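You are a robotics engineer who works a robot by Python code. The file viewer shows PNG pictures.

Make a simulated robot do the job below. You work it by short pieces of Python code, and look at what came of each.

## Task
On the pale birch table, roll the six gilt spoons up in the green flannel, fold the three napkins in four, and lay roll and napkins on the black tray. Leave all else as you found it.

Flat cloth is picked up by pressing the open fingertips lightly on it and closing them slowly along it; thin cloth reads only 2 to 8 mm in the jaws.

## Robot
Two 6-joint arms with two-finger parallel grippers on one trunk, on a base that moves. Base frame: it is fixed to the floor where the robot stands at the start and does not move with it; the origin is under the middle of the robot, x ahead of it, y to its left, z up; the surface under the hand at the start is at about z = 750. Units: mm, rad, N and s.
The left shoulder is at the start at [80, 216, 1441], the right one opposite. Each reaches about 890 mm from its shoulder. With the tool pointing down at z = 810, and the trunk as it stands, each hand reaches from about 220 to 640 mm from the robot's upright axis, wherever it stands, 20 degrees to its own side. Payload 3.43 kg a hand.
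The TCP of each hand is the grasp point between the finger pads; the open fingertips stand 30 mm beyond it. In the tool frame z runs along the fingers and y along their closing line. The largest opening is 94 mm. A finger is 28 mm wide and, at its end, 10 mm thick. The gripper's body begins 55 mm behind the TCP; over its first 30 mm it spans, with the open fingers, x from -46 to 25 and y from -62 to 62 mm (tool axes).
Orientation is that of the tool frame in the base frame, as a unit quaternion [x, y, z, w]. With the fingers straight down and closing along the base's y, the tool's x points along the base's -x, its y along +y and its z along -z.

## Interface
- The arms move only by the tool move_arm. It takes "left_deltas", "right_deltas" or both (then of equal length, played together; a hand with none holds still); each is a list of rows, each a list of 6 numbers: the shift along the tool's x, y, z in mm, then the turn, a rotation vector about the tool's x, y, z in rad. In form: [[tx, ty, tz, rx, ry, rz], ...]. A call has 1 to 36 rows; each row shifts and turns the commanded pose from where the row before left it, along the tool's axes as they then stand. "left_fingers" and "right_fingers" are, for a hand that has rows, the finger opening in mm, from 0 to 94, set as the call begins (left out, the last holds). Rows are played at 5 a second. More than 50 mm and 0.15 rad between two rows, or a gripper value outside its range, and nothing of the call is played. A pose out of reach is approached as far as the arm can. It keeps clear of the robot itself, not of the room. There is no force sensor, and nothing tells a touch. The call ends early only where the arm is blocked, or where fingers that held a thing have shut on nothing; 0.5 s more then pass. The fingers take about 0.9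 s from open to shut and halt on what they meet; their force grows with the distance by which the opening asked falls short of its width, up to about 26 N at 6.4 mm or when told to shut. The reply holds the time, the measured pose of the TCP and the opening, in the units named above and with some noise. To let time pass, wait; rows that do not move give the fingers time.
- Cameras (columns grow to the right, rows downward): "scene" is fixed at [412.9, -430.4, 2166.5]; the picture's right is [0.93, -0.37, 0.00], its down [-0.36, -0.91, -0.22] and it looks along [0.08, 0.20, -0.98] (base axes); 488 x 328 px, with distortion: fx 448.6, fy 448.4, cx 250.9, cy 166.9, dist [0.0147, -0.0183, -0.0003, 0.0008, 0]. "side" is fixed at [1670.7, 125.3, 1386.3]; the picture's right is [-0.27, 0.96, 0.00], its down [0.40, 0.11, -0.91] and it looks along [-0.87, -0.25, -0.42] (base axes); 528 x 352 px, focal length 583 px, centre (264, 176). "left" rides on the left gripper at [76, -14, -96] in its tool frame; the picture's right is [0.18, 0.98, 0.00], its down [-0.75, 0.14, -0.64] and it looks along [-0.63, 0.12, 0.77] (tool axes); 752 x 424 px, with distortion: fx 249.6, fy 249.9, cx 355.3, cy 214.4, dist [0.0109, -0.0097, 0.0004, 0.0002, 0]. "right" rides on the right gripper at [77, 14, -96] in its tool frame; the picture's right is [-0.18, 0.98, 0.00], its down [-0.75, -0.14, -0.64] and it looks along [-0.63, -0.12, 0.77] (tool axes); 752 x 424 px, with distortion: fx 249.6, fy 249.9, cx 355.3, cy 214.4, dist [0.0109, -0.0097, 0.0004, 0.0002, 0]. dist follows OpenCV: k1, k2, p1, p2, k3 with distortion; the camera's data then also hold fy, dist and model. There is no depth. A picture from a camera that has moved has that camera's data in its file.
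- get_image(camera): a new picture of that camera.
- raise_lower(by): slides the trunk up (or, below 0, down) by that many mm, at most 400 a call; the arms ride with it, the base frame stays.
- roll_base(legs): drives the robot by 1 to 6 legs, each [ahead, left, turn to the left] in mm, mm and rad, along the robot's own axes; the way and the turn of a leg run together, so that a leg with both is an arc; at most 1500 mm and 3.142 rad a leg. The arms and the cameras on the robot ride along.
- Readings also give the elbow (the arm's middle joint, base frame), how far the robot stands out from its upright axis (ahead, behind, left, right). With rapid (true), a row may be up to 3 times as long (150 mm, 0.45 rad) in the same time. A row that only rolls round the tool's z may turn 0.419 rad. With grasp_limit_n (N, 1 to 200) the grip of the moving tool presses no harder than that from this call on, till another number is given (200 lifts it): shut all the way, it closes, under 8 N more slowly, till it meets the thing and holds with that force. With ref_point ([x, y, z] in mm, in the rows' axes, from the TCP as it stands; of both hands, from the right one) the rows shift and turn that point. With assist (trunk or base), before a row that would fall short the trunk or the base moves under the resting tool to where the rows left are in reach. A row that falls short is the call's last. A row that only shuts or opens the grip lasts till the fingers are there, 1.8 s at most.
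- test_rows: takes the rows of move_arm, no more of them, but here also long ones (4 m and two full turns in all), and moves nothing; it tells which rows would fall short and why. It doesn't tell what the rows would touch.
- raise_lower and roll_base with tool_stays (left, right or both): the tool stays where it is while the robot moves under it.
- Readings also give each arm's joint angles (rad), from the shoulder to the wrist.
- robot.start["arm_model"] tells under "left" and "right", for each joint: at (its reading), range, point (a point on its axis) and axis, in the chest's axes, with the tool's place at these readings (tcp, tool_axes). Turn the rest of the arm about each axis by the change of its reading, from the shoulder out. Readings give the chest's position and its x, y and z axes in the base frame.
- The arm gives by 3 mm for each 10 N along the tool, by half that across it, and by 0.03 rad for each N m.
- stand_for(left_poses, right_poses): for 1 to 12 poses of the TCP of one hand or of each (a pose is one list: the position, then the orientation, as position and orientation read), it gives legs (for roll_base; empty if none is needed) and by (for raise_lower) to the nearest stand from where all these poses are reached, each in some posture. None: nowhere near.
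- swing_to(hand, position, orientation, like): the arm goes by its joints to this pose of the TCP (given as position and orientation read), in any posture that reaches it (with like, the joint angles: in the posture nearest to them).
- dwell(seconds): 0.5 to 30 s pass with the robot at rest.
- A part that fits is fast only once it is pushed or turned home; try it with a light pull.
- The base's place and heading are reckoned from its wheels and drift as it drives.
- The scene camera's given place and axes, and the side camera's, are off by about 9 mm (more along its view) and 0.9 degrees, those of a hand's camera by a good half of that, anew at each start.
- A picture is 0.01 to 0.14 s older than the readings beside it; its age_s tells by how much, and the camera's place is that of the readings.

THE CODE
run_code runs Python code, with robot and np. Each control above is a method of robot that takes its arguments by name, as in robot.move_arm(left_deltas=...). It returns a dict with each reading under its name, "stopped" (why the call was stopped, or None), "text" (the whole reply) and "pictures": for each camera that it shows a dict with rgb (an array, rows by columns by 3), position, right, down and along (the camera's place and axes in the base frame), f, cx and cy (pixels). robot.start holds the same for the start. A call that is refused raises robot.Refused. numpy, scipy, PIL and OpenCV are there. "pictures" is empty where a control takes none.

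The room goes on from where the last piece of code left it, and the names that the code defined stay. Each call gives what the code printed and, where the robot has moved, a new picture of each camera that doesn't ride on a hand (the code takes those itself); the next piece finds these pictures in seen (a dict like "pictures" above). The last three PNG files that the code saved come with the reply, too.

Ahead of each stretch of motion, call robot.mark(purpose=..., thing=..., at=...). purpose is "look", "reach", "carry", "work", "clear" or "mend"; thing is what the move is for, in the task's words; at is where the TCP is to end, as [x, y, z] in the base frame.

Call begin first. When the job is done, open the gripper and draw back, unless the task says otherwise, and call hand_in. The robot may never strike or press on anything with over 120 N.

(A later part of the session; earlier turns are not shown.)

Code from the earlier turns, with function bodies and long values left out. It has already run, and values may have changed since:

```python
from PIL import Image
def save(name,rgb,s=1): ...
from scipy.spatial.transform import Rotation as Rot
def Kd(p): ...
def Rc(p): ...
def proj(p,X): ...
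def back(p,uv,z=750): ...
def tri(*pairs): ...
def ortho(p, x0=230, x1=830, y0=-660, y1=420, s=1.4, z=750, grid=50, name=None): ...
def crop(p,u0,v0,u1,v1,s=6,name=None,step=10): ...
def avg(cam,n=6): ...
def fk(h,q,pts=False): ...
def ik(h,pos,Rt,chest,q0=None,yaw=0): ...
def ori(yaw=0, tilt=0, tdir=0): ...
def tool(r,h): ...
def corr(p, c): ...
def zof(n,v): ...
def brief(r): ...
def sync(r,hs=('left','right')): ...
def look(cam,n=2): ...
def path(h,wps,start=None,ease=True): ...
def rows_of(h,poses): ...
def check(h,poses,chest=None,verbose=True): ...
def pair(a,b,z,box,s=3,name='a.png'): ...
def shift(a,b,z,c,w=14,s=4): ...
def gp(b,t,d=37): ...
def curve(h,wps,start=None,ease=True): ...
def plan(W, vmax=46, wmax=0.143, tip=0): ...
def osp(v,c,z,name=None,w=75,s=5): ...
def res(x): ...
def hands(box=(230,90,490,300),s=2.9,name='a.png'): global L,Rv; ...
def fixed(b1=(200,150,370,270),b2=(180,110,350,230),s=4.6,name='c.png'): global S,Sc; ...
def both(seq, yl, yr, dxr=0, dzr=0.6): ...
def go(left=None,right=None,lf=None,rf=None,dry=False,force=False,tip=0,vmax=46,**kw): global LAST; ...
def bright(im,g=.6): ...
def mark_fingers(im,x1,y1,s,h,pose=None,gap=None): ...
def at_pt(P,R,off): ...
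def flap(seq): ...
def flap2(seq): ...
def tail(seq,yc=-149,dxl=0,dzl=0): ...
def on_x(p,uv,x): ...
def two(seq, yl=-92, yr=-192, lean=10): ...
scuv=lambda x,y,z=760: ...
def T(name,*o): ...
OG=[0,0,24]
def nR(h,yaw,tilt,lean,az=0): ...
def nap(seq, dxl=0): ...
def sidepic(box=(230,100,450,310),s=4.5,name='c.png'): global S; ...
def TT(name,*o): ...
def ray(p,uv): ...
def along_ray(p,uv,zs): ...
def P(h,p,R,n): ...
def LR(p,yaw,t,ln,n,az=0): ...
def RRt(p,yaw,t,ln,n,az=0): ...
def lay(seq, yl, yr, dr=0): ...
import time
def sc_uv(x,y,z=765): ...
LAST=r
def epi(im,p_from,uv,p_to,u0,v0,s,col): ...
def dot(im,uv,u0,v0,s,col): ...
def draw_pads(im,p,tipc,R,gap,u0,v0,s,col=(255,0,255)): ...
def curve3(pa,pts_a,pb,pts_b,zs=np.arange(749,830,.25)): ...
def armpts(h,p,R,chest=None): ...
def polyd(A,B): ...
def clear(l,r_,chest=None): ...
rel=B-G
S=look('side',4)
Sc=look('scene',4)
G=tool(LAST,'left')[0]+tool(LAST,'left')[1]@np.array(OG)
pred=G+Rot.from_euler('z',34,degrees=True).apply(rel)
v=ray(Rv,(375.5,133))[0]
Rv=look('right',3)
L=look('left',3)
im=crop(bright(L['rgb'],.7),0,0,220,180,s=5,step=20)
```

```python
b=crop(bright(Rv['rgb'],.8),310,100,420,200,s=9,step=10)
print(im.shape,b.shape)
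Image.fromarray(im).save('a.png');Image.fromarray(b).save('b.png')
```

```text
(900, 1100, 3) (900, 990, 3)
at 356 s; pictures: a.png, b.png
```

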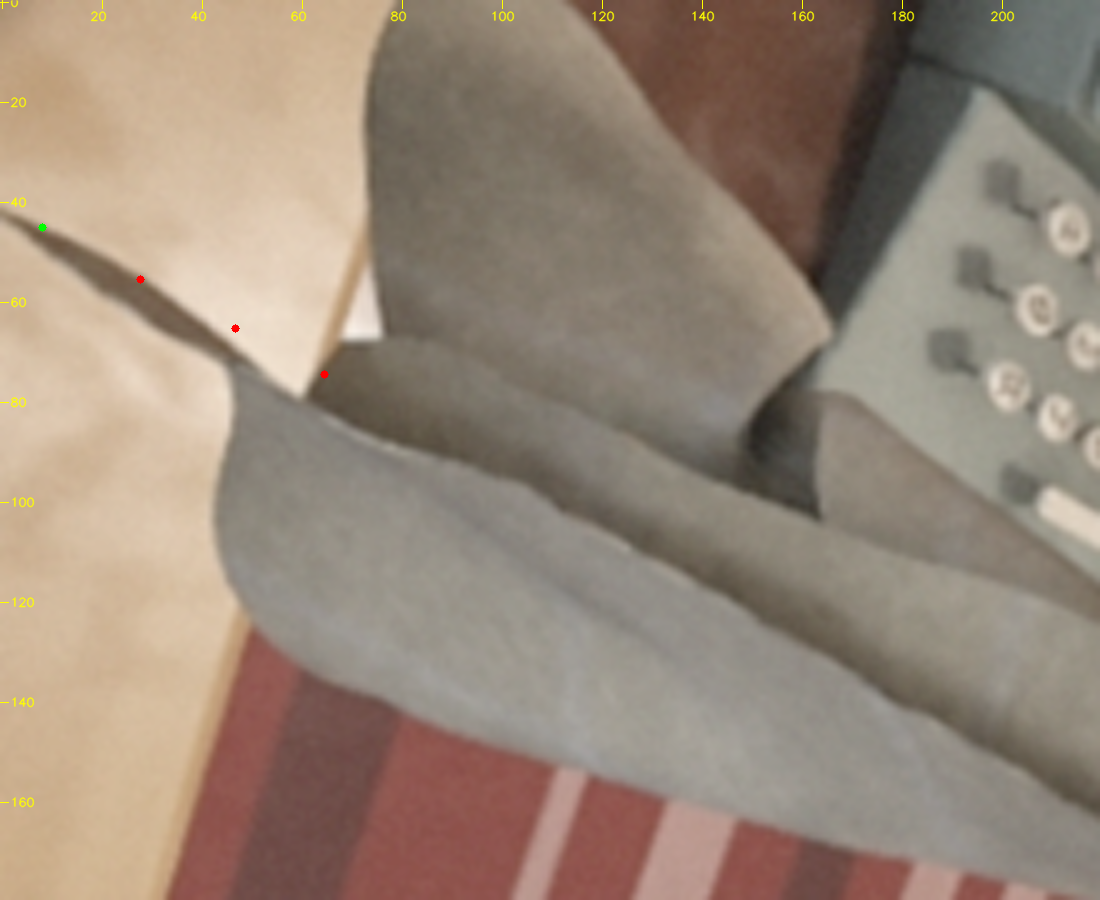

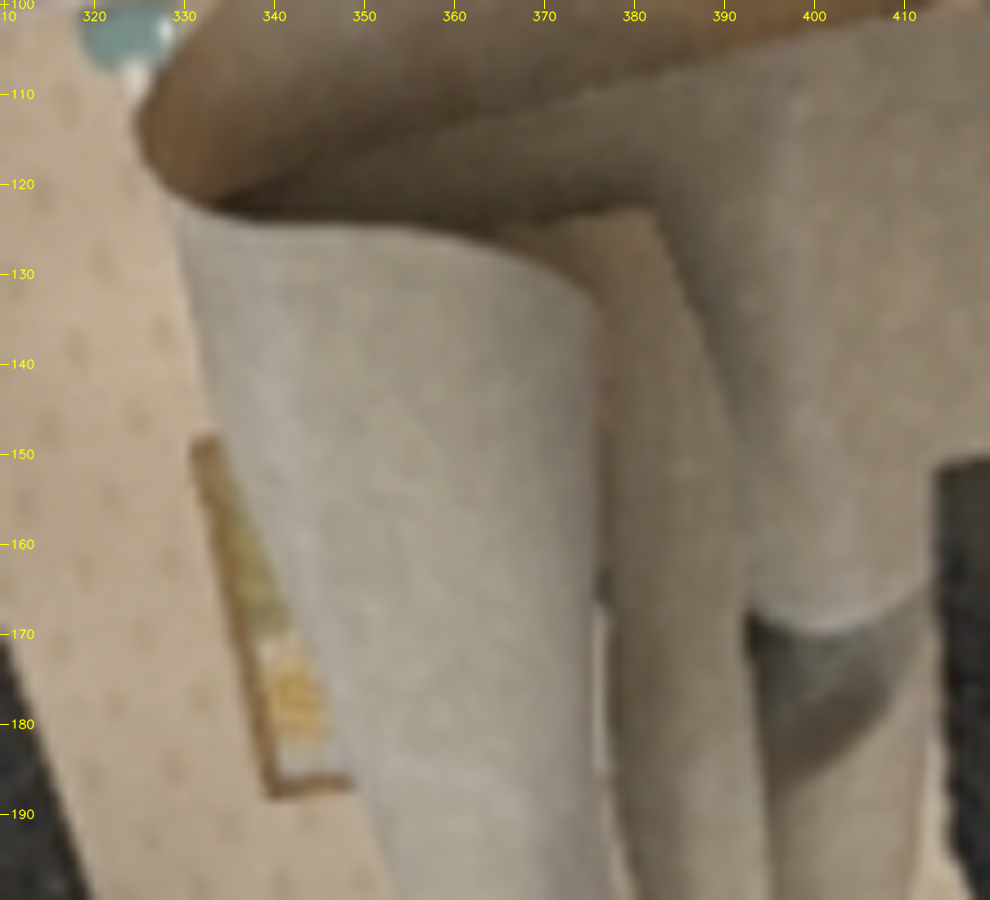

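```python
TT('pleat',(Rv,(381,122.5)),(L,(70,67.5)))
Rr=nR('right',0,76,0,-9)
tipc=np.array([688,-72,914.])+21*Rr[:,2]-10*Rr[:,0];print(tipc)
r=go(right=[(tipc,Rr,5)],rf=38,tip=30)
Rv=look('right',3);L=look('left',3)
Image.fromarray(np.hstack([crop(bright(L['rgb'],.7),0,0,160,150,s=5,step=20),crop(bright(Rv['rgb'],.8),290,100,440,250,s=5,step=10)])).save('a.png')
```

```text
pleat [729.5 -69.1 907.4] res [0.5, 0.5] d 238.0
[710.51477965 -75.56599077 918.62259746]
t=357.1 stop=None | l [717.2, -76.5, 1155.1] gap 1.8 err [0.4, 0.8, 0.3] 0.006 | r [681.7, -71.4, 925.4] gap 38.5 err [-0.1, -0.4, -0.5] 0.006
at 357 s; pictures: scene, side, a.png
```

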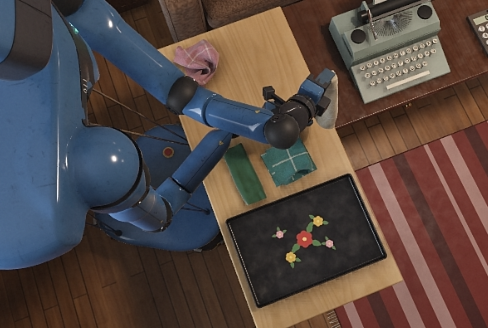

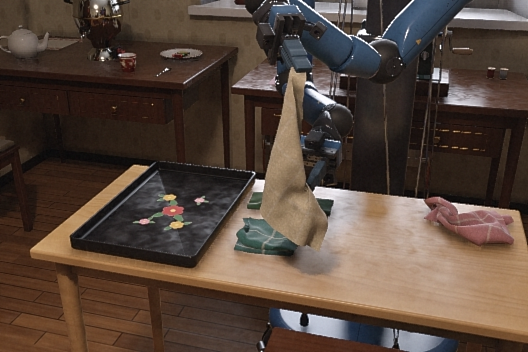

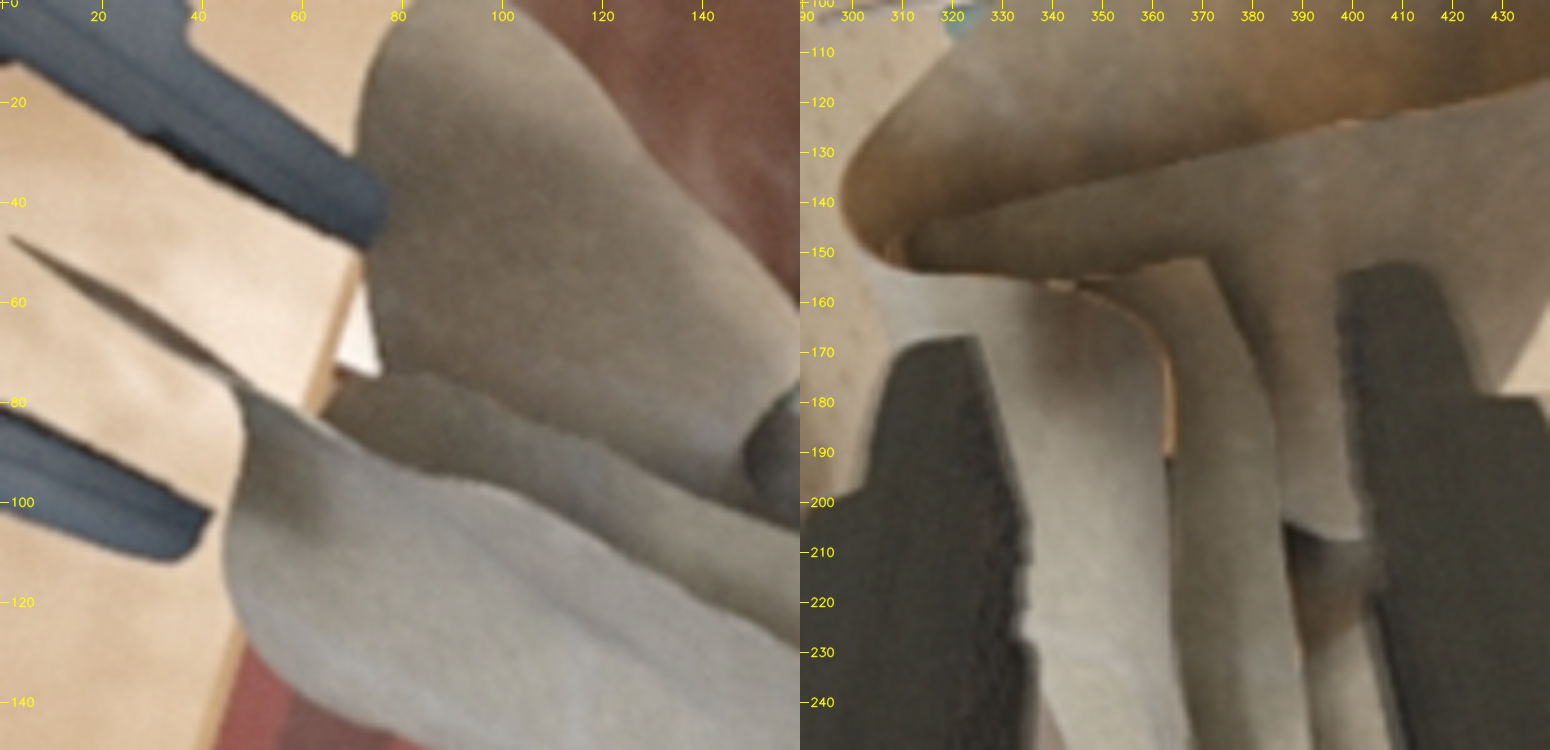

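```python
X=TT('corner',(Rv,(363.5,191)),(L,(1,46.5)));p,R=tool(LAST,'right');print(R.T@(X-p))
r=go(right=[(None,None,1)],rf=0,grasp_limit_n=7.5)
Rv=look('right',3);L=look('left',3)
Image.fromarray(np.hstack([crop(bright(L['rgb'],.7),0,0,160,150,s=5,step=20),crop(bright(Rv['rgb'],.8),290,100,440,250,s=5,step=10)])).save('a.png')
```

```text
corner [688.7 -72.5 918.4] res [0.4, 0.3] d 232.0
[5.10318682 0.07853523 8.59810457]
t=359.8 stop=None | l [717.3, -76.4, 1155.0] gap 1.8 err [0.5, 0.9, 0.2] 0.006 | r [682.2, -71.0, 925.6] gap 1.8 err [0.4, 0.0, -0.3] 0.006
at 360 s; pictures: scene, side, a.png
```

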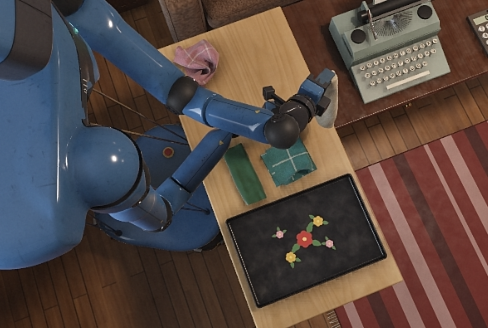

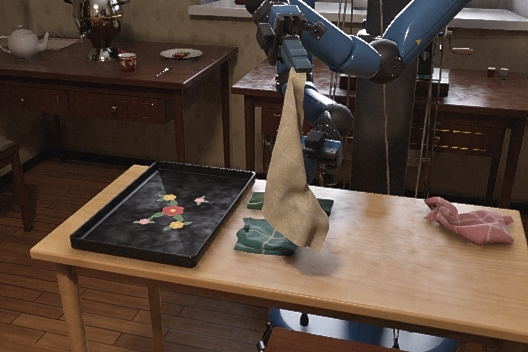

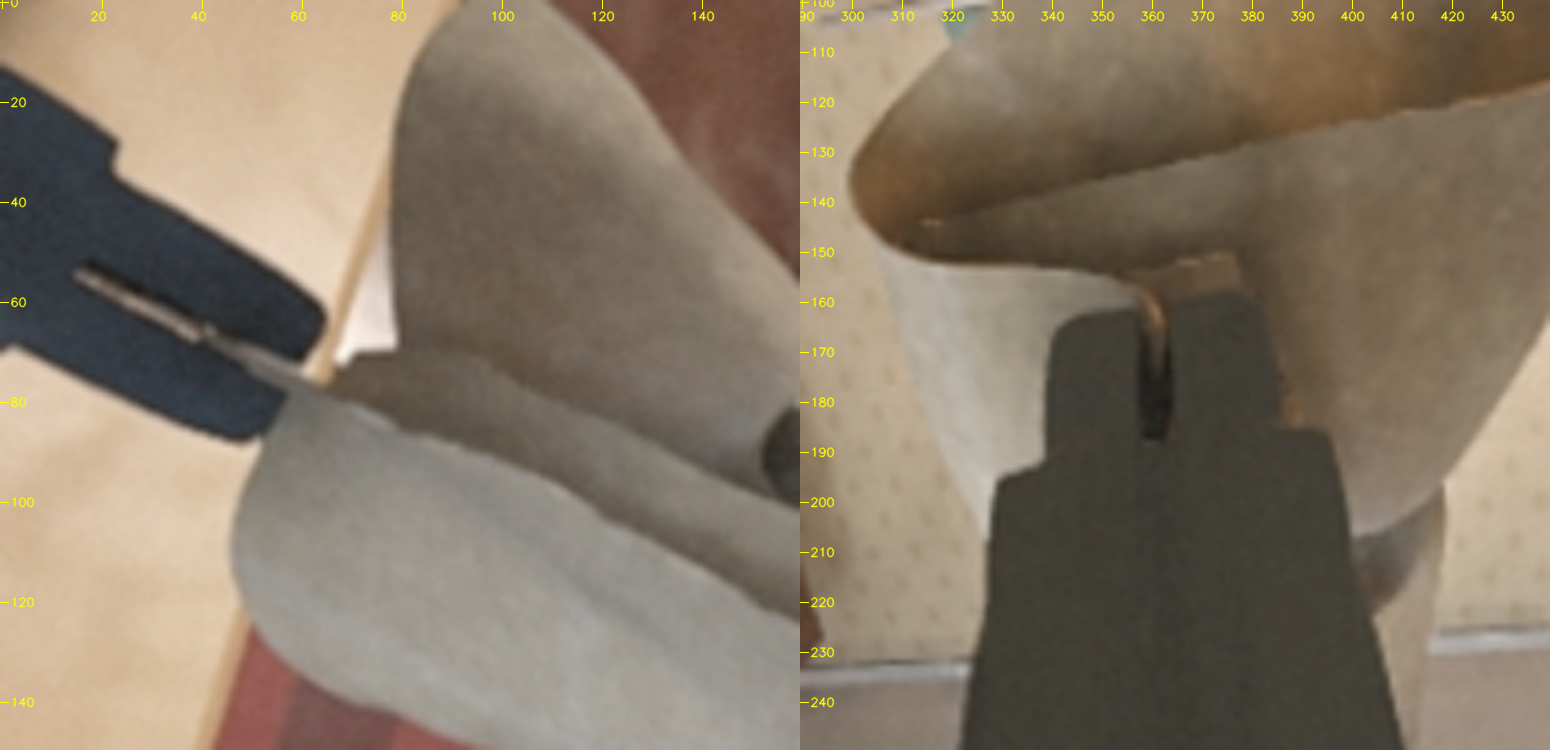

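```python
robot.mark(purpose='work',thing='beige napkin',at=[633,-38,1067])
W=dict(left=[LR([712,30,1132],88,62,0,4,18),LR([680,122,1100],89,54,0,4,6),LR([650,187,1050],90,46,0,5,0)],
       right=[RRt([698,-80,940],30,68,0,4,-6),RRt([675,-68,990],60,57,0,4,-2),RRt([650,-37,1050],90,46,0,5,0)])
PP=go(**W,dry=True)
print([int(np.linalg.norm(a[0]+a[1]@OG-b[0]-b[1]@OG)) for a,b in zip(PP['left'],PP['right'])])
r=go(**W)
time.sleep(1)
hands(box=(130,20,600,330),s=1.7)
sidepic(box=(270,60,490,300),s=4)
```

```text
left rows 14 max step 26 turn 0.073 ik err 0.1 margin 0.09 dq 0.16 elbow z 979 [-0.24  0.01  2.48 -0.17 -1.7  -1.43]
right rows 14 max step 18 turn 0.141 ik err 0.1 margin 0.18 dq 0.23 elbow z 977 [-0.52  0.09  2.38 -0.37 -1.73 -1.25]
14 rows: every row is in reach
[224, 221, 219, 220, 221, 220, 219, 219, 219, 218, 218, 220, 222, 224]
left rows 14 max step 26 turn 0.073 ik err 0.1 margin 0.09 dq 0.16 elbow z 979 [-0.24  0.01  2.48 -0.17 -1.7  -1.43]
right rows 14 max step 18 turn 0.141 ik err 0.1 margin 0.18 dq 0.23 elbow z 977 [-0.52  0.09  2.38 -0.37 -1.73 -1.25]
t=363.0 stop=None | l [632.5, 187.7, 1066.1] gap 1.8 err [-0.2, 0.7, -0.6] 0.005 | r [632.4, -36.6, 1066.8] gap 1.8 err [-0.3, 0.4, 0.1] 0.005
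at 365 s; pictures: scene, side, a.png, c.png
```

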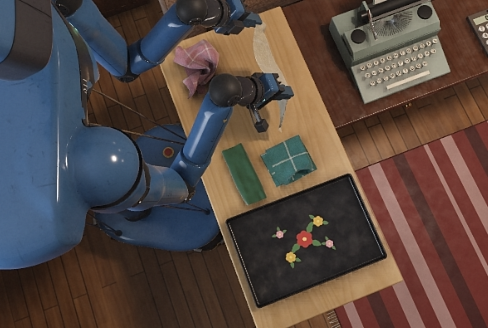

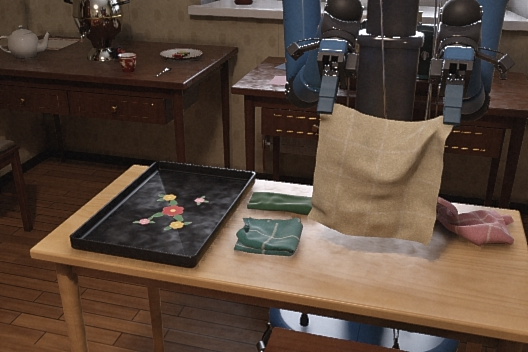

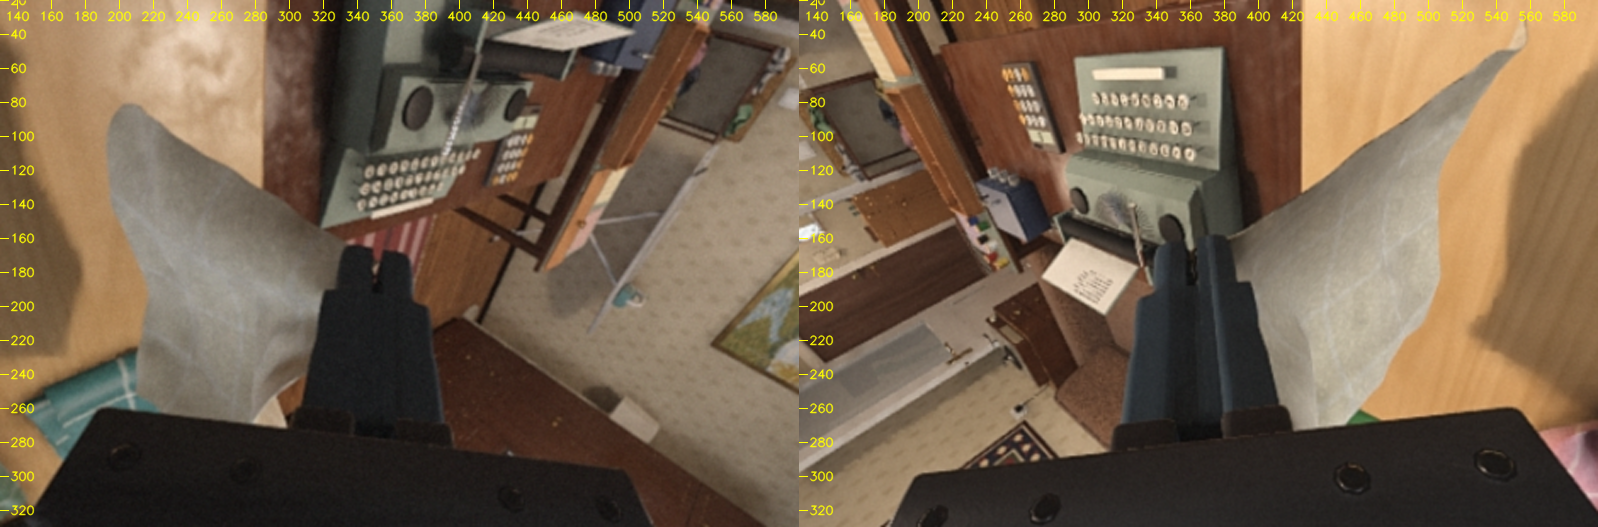

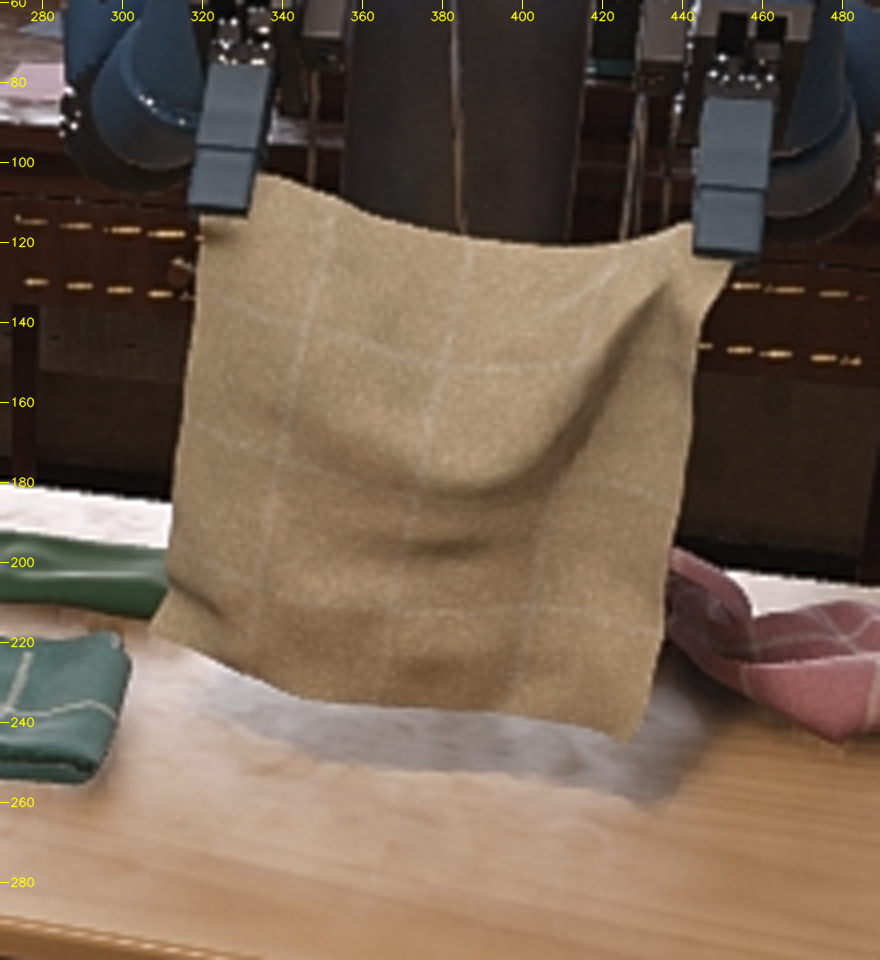

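```python
Sc=look('scene',4)
Image.fromarray(crop(bright(Sc['rgb'],.8),215,0,325,150,s=6,step=10)).save('a.png')
Image.fromarray(np.hstack([crop(bright(L['rgb'],.8),160,60,360,290,s=4,step=20),crop(bright(Rv['rgb'],.8),380,0,600,230,s=4,step=20)])).save('b.png')
for uv in [(306,219),(427,245),(367,236),(387,119),(334,102),(441,115)]: print(uv,[on_x(S,uv,x).round() for x in (620,640,660,680)])
```

```text
(306, 219) [array([620., -71., 802.]), array([640., -67., 813.]), array([660., -63., 824.]), array([680., -59., 835.])]
(427, 245) [array([620., 177., 779.]), array([640., 177., 791.]), array([660., 176., 802.]), array([680., 175., 814.])]
(367, 236) [array([620.,  58., 781.]), array([640.,  59., 792.]), array([660.,  61., 804.]), array([680.,  62., 816.])]
(387, 119) [array([ 620.,   76., 1036.]), array([ 640.,   77., 1043.]), array([ 660.,   78., 1049.]), array([ 680.,   79., 1056.])]
(334, 102) [array([ 620.,  -25., 1060.]), array([ 640.,  -22., 1067.]), array([ 660.,  -19., 1073.]), array([ 680.,  -16., 1079.])]
(441, 115) [array([ 620.,  171., 1052.]), array([ 640.,  171., 1059.]), array([ 660.,  170., 1065.]), array([ 680.,  169., 1072.])]
at 365 s; pictures: a.png, b.png
```

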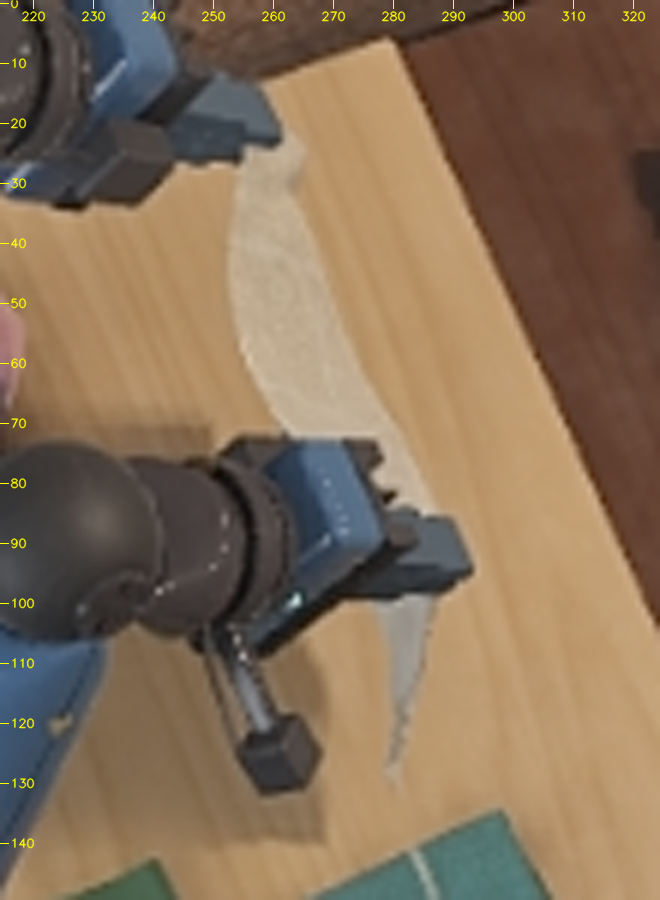

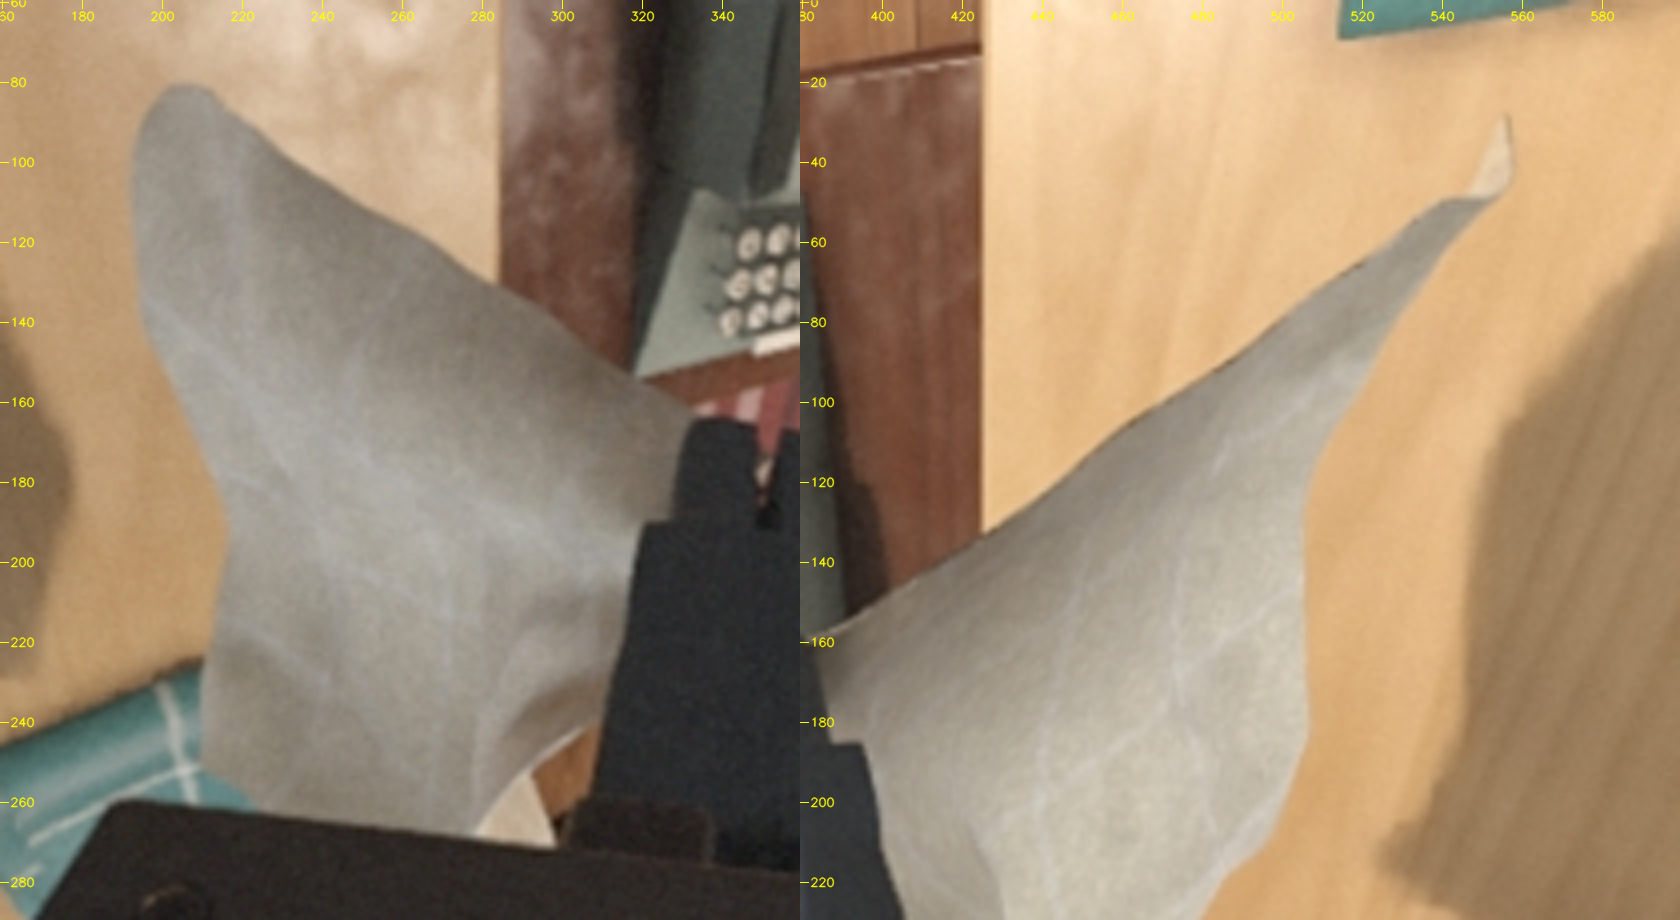

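```python
G=tool(LAST,'right')[0]+tool(LAST,'right')[1]@np.array([5,0,8.6]);print(G)
cr=TT('low right',(Rv,(556,28.5)),(S,(306,219)),(Sc,(280.5,131)))
G=tool(LAST,'left')[0]+tool(LAST,'left')[1]@np.array([6,0,16]);print(G)
cl=TT('low left',(L,(205,80)),(S,(427,245)))
print(np.linalg.norm(cl-cr))
print(back(Rv,(505.5,140),795),back(L,(217,190),795))
# pink height
Image.fromarray(crop(bright(S['rgb'],.8),410,185,528,255,s=8,step=10)).save('a.png')
```

```text
[ 638.55019222  -41.62711234 1060.81140441]
low right [634.  -65.2 810.7] res [0.8, 1.4, 0.9] d 251.0
[ 644.03204829  193.67604315 1054.99600205]
low left [667.5 176.  806.4] res [0.6, 0.3] d 250.0
243.5359711244012
[661.98144293  51.81322985 795.        ] [662.99569665  21.61680334 795.        ]
at 365 s; pictures: a.png
```

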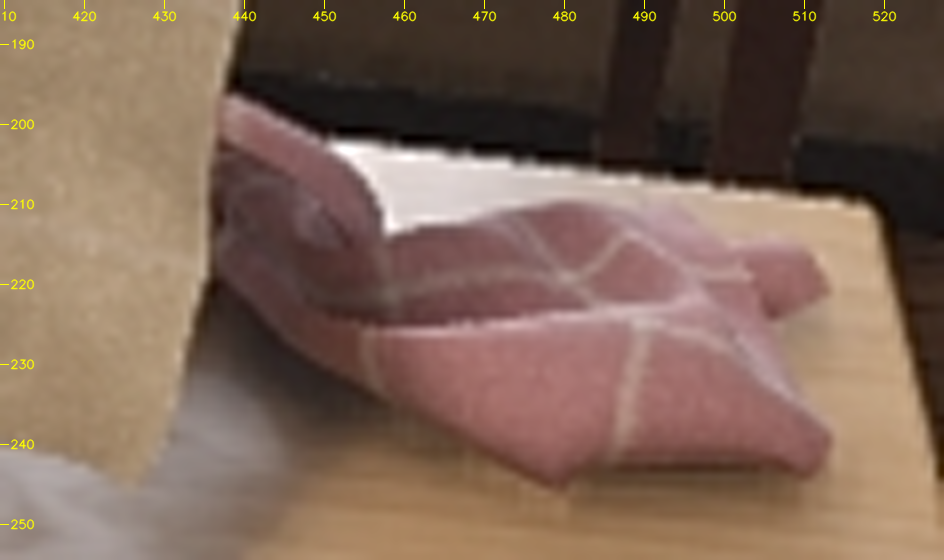

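```python
robot.mark(purpose='work',thing='beige napkin',at=[725,-36,900])
yl,yr=203,-36
seq=[(636,1024,46,3,-5,6),(607,995,46,3,-5,10),(616,974,44,2,-5,10),(668,932,38,4,-5,5),(738,882,32,5,-5,0)]
r=go(**lay(seq,yl,yr))
time.sleep(.5)
hands(box=(100,0,640,300),s=1.5)
fixed(b1=(280,130,480,290),b2=(200,20,360,170),s=4)
```

```text
left rows 17 max step 23 turn 0.028 ik err 0.2 margin 0.06 dq 0.09 elbow z 977 [-0.12  0.13  1.84 -0.06 -1.42 -1.46]
right rows 17 max step 22 turn 0.028 ik err 0.2 margin 0.19 dq 0.09 elbow z 977 [-0.36  0.19  1.75 -0.19 -1.41 -1.23]
t=369.3 stop=None | l [724.8, 203.2, 902.0] gap 1.8 err [-0.5, 0.2, -0.4] 0.002 | r [725.1, -36.1, 897.1] gap 1.8 err [-0.2, -0.1, -0.3] 0.003
at 370 s; pictures: scene, side, a.png, c.png
```

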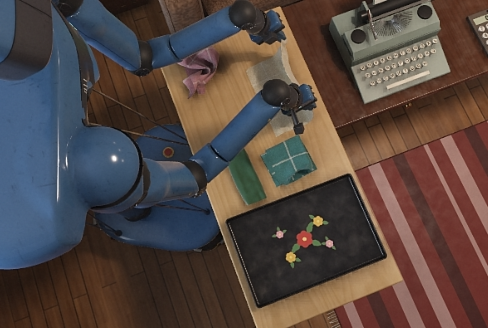

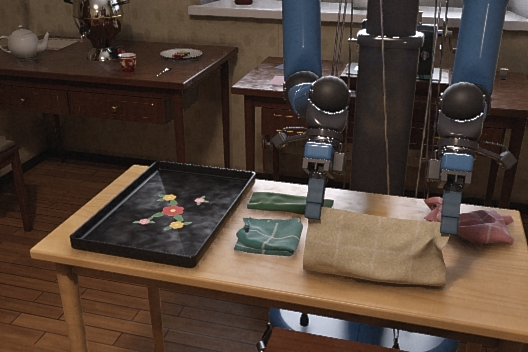

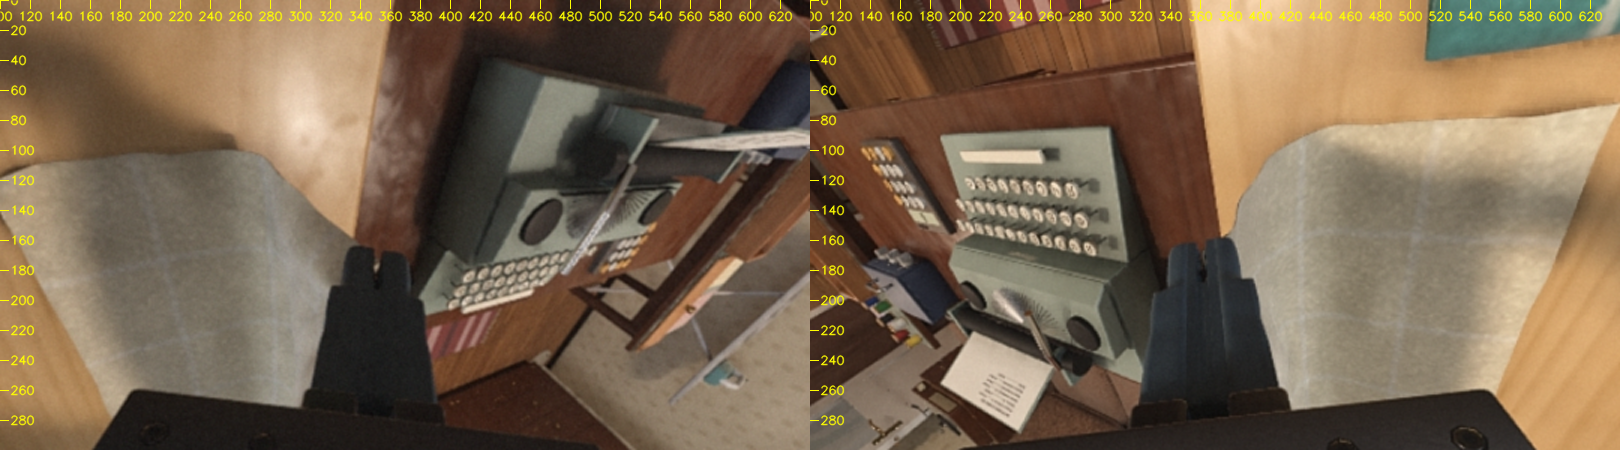

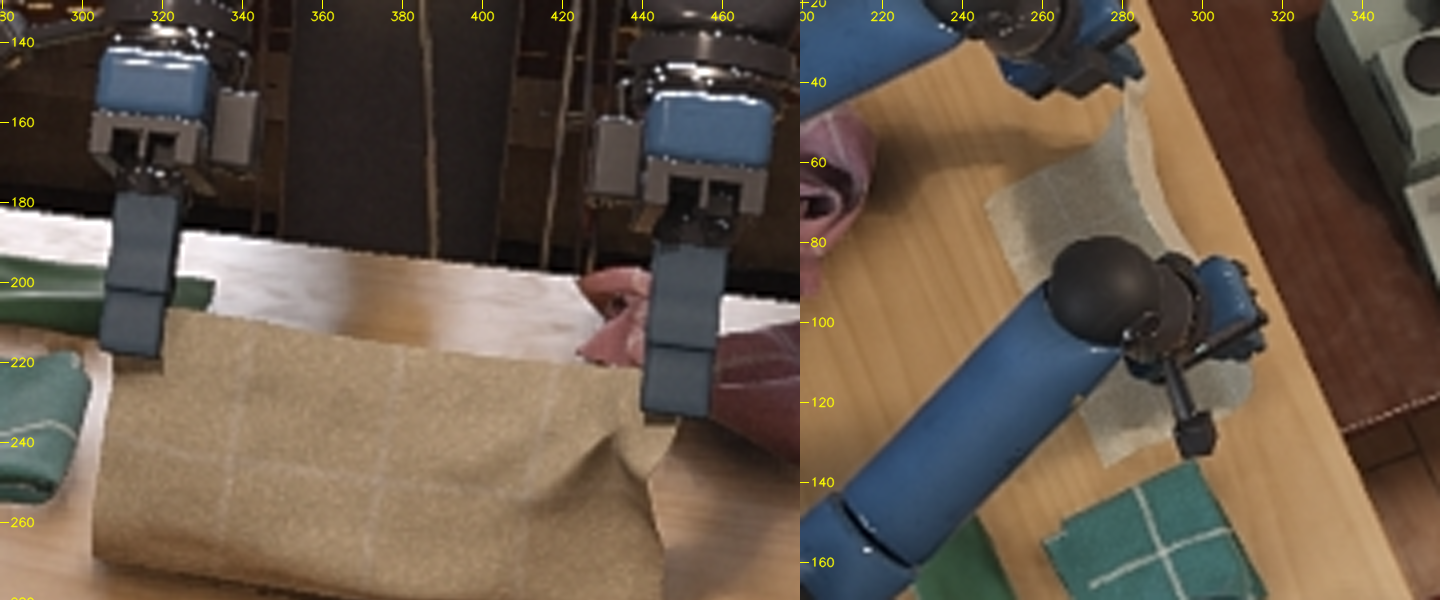

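```python
Image.fromarray(np.hstack([ortho(L,560,800,-100,240,s=2.2,z=751,grid=20),ortho(Rv,560,800,-100,240,s=2.2,z=751,grid=20)])).save('a.png')
ortho(Sc,560,800,-100,240,s=2.6,z=751,grid=20,name='b.png');
```

```text
at 370 s; pictures: a.png, b.png
```

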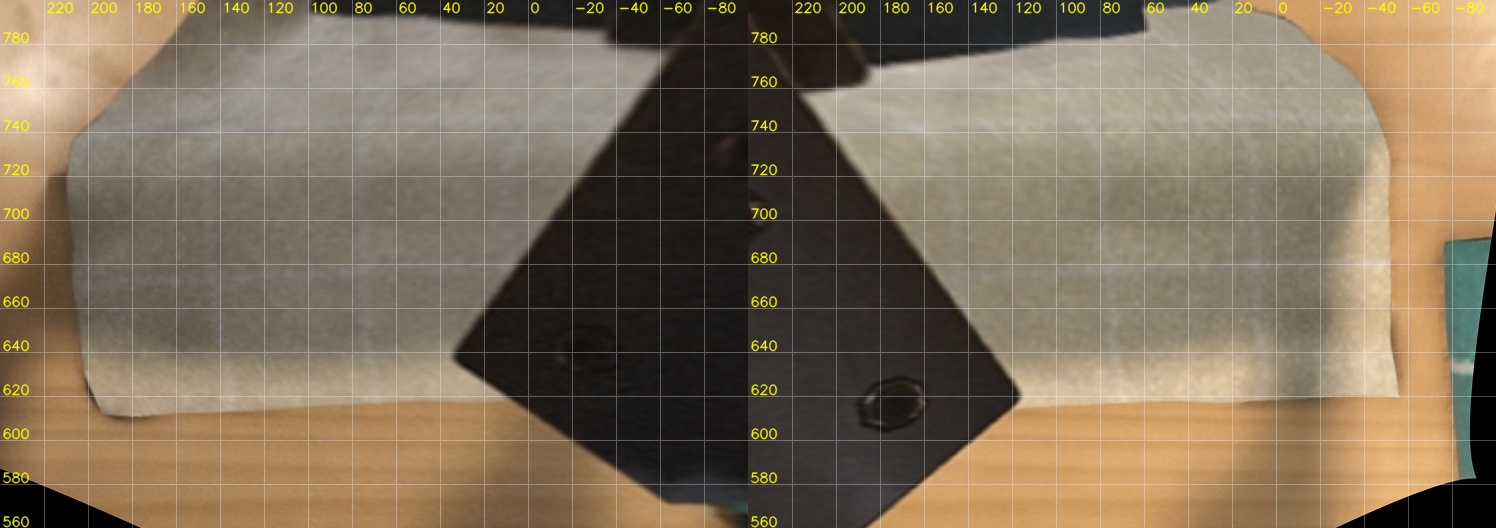

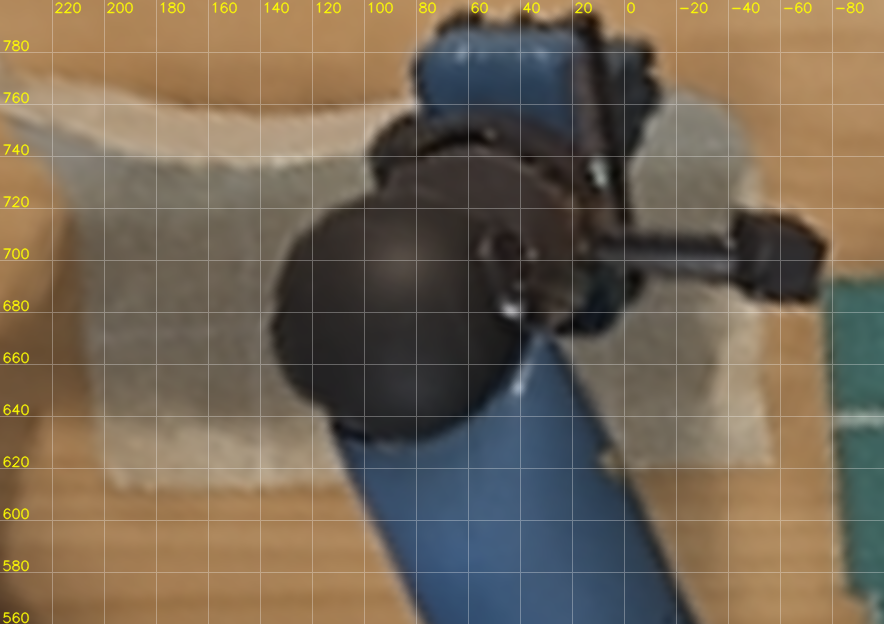

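```python
robot.mark(purpose='work',thing='beige napkin',at=[634,-47,790])
def lay2(seq):
    # (xl,yl,zl,xr,yr,zr,tilt,n)
    return dict(left=[LR([a,b,c],90,t,0,n) for a,b,c,d,e,f,t,n in seq],right=[RRt([d,e,f],90,t,0,n) for a,b,c,d,e,f,t,n in seq])
r=go(**lay2([(708,199,866,713,-40,862,36,3),(668,195,832,678,-44,829,40,3),(645,192,797,657,-47,795,42,3),(639,192,773,651,-47,772,42,2)]))
time.sleep(.3)
hands(box=(130,20,600,330),s=1.7)
fixed(b1=(280,150,480,310),b2=(200,20,360,170),s=4)
```

```text
left rows 11 max step 20 turn 0.028 ik err 0.1 margin 0.61 dq 0.07 elbow z 977 [-0.22 -0.25  1.82 -0.19 -0.86 -1.28]
right rows 11 max step 18 turn 0.028 ik err 0.1 margin 0.61 dq 0.06 elbow z 977 [-0.47 -0.15  1.73 -0.38 -0.94 -0.98]
t=372.4 stop=None | l [622.2, 191.6, 790.5] gap 1.8 err [-0.7, -0.4, -0.3] 0.005 | r [635.2, -47.4, 789.7] gap 1.8 err [0.3, -0.4, -0.1] 0.006
at 372 s; pictures: scene, side, a.png, c.png
```

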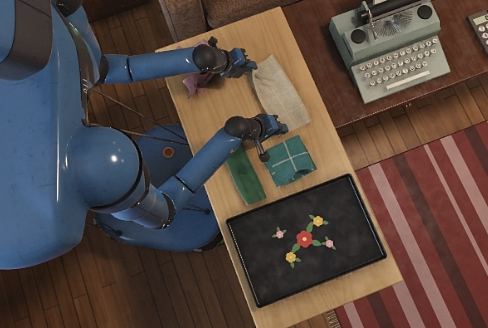

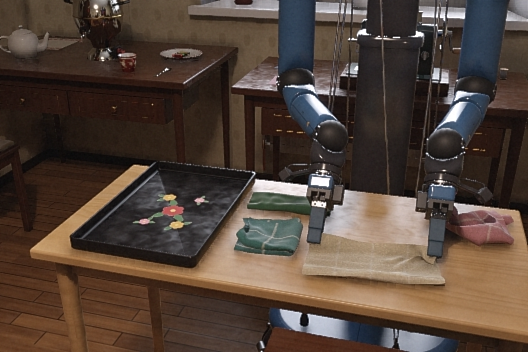

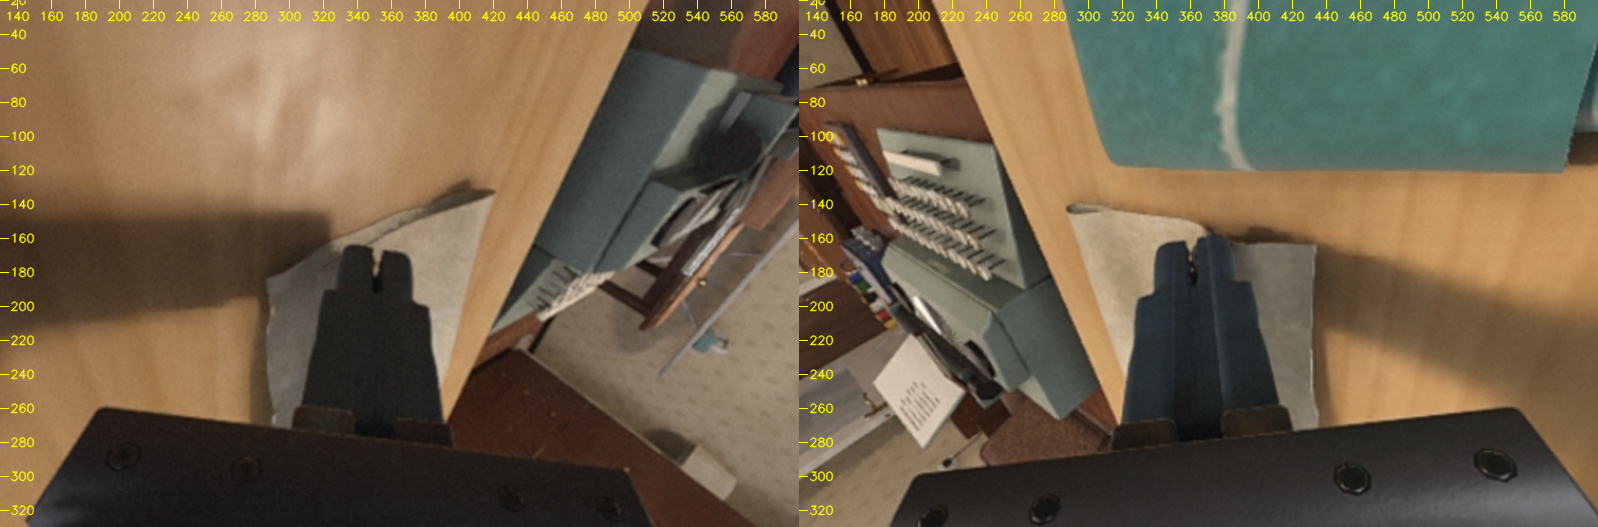

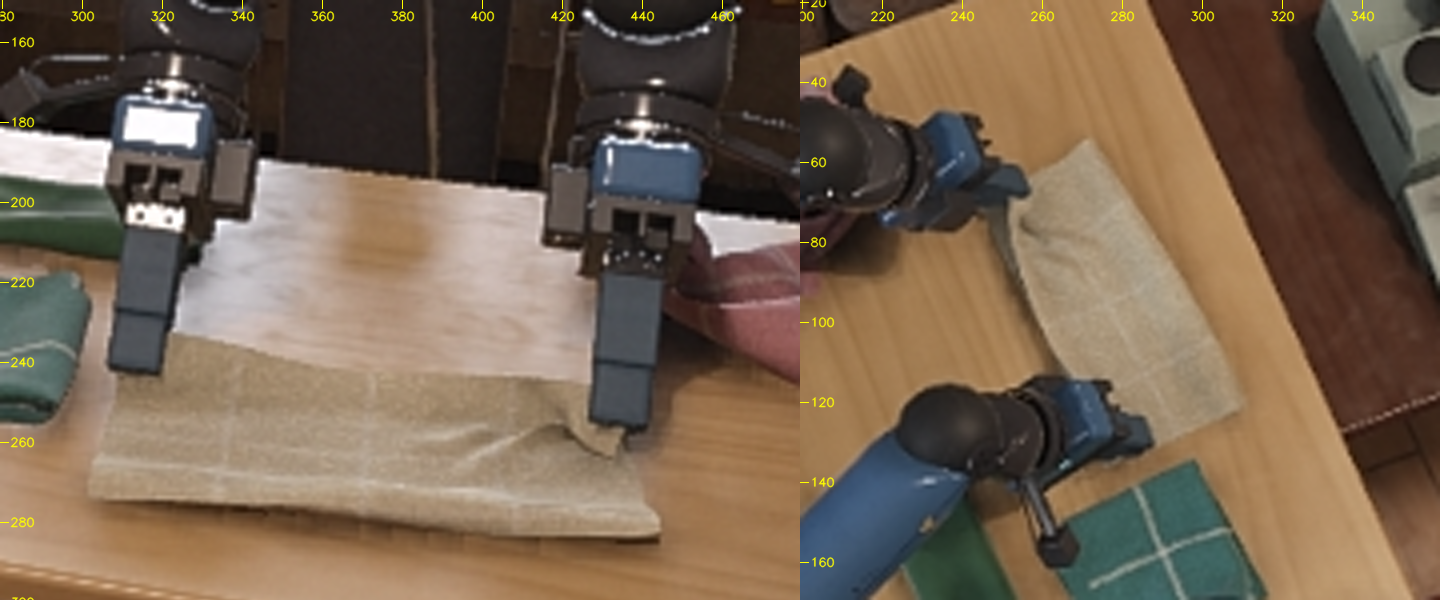

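```python
robot.mark(purpose='clear',thing='beige napkin',at=[590,-47,840])
r=go(**lay2([(638,192,774,650,-47,773,42,2)]),lf=17,rf=17,grasp_limit_n=200)
r=go(**lay2([(616,194,786,627,-48,785,40,2),(604,198,825,605,-52,822,32,3)]))
hands(box=(130,20,600,330),s=1.7)
fixed(b1=(280,150,480,310),b2=(200,20,360,170),s=4)
ortho(Sc,560,800,-100,240,s=2.6,z=753,grid=20,name='b.png');
```

```text
t=373.4 stop=None | l [621.2, 191.9, 791.0] gap 16.8 err [-0.7, -0.1, -0.8] 0.005 | r [634.4, -46.9, 790.5] gap 16.8 err [0.5, 0.1, -0.3] 0.006
t=374.9 stop=None | l [590.3, 197.6, 845.0] gap 16.8 err [-1.0, -0.4, -0.4] 0.006 | r [592.2, -52.3, 842.3] gap 16.8 err [-0.1, -0.3, -0.1] 0.006
at 375 s; pictures: scene, side, a.png, c.png, b.png
```

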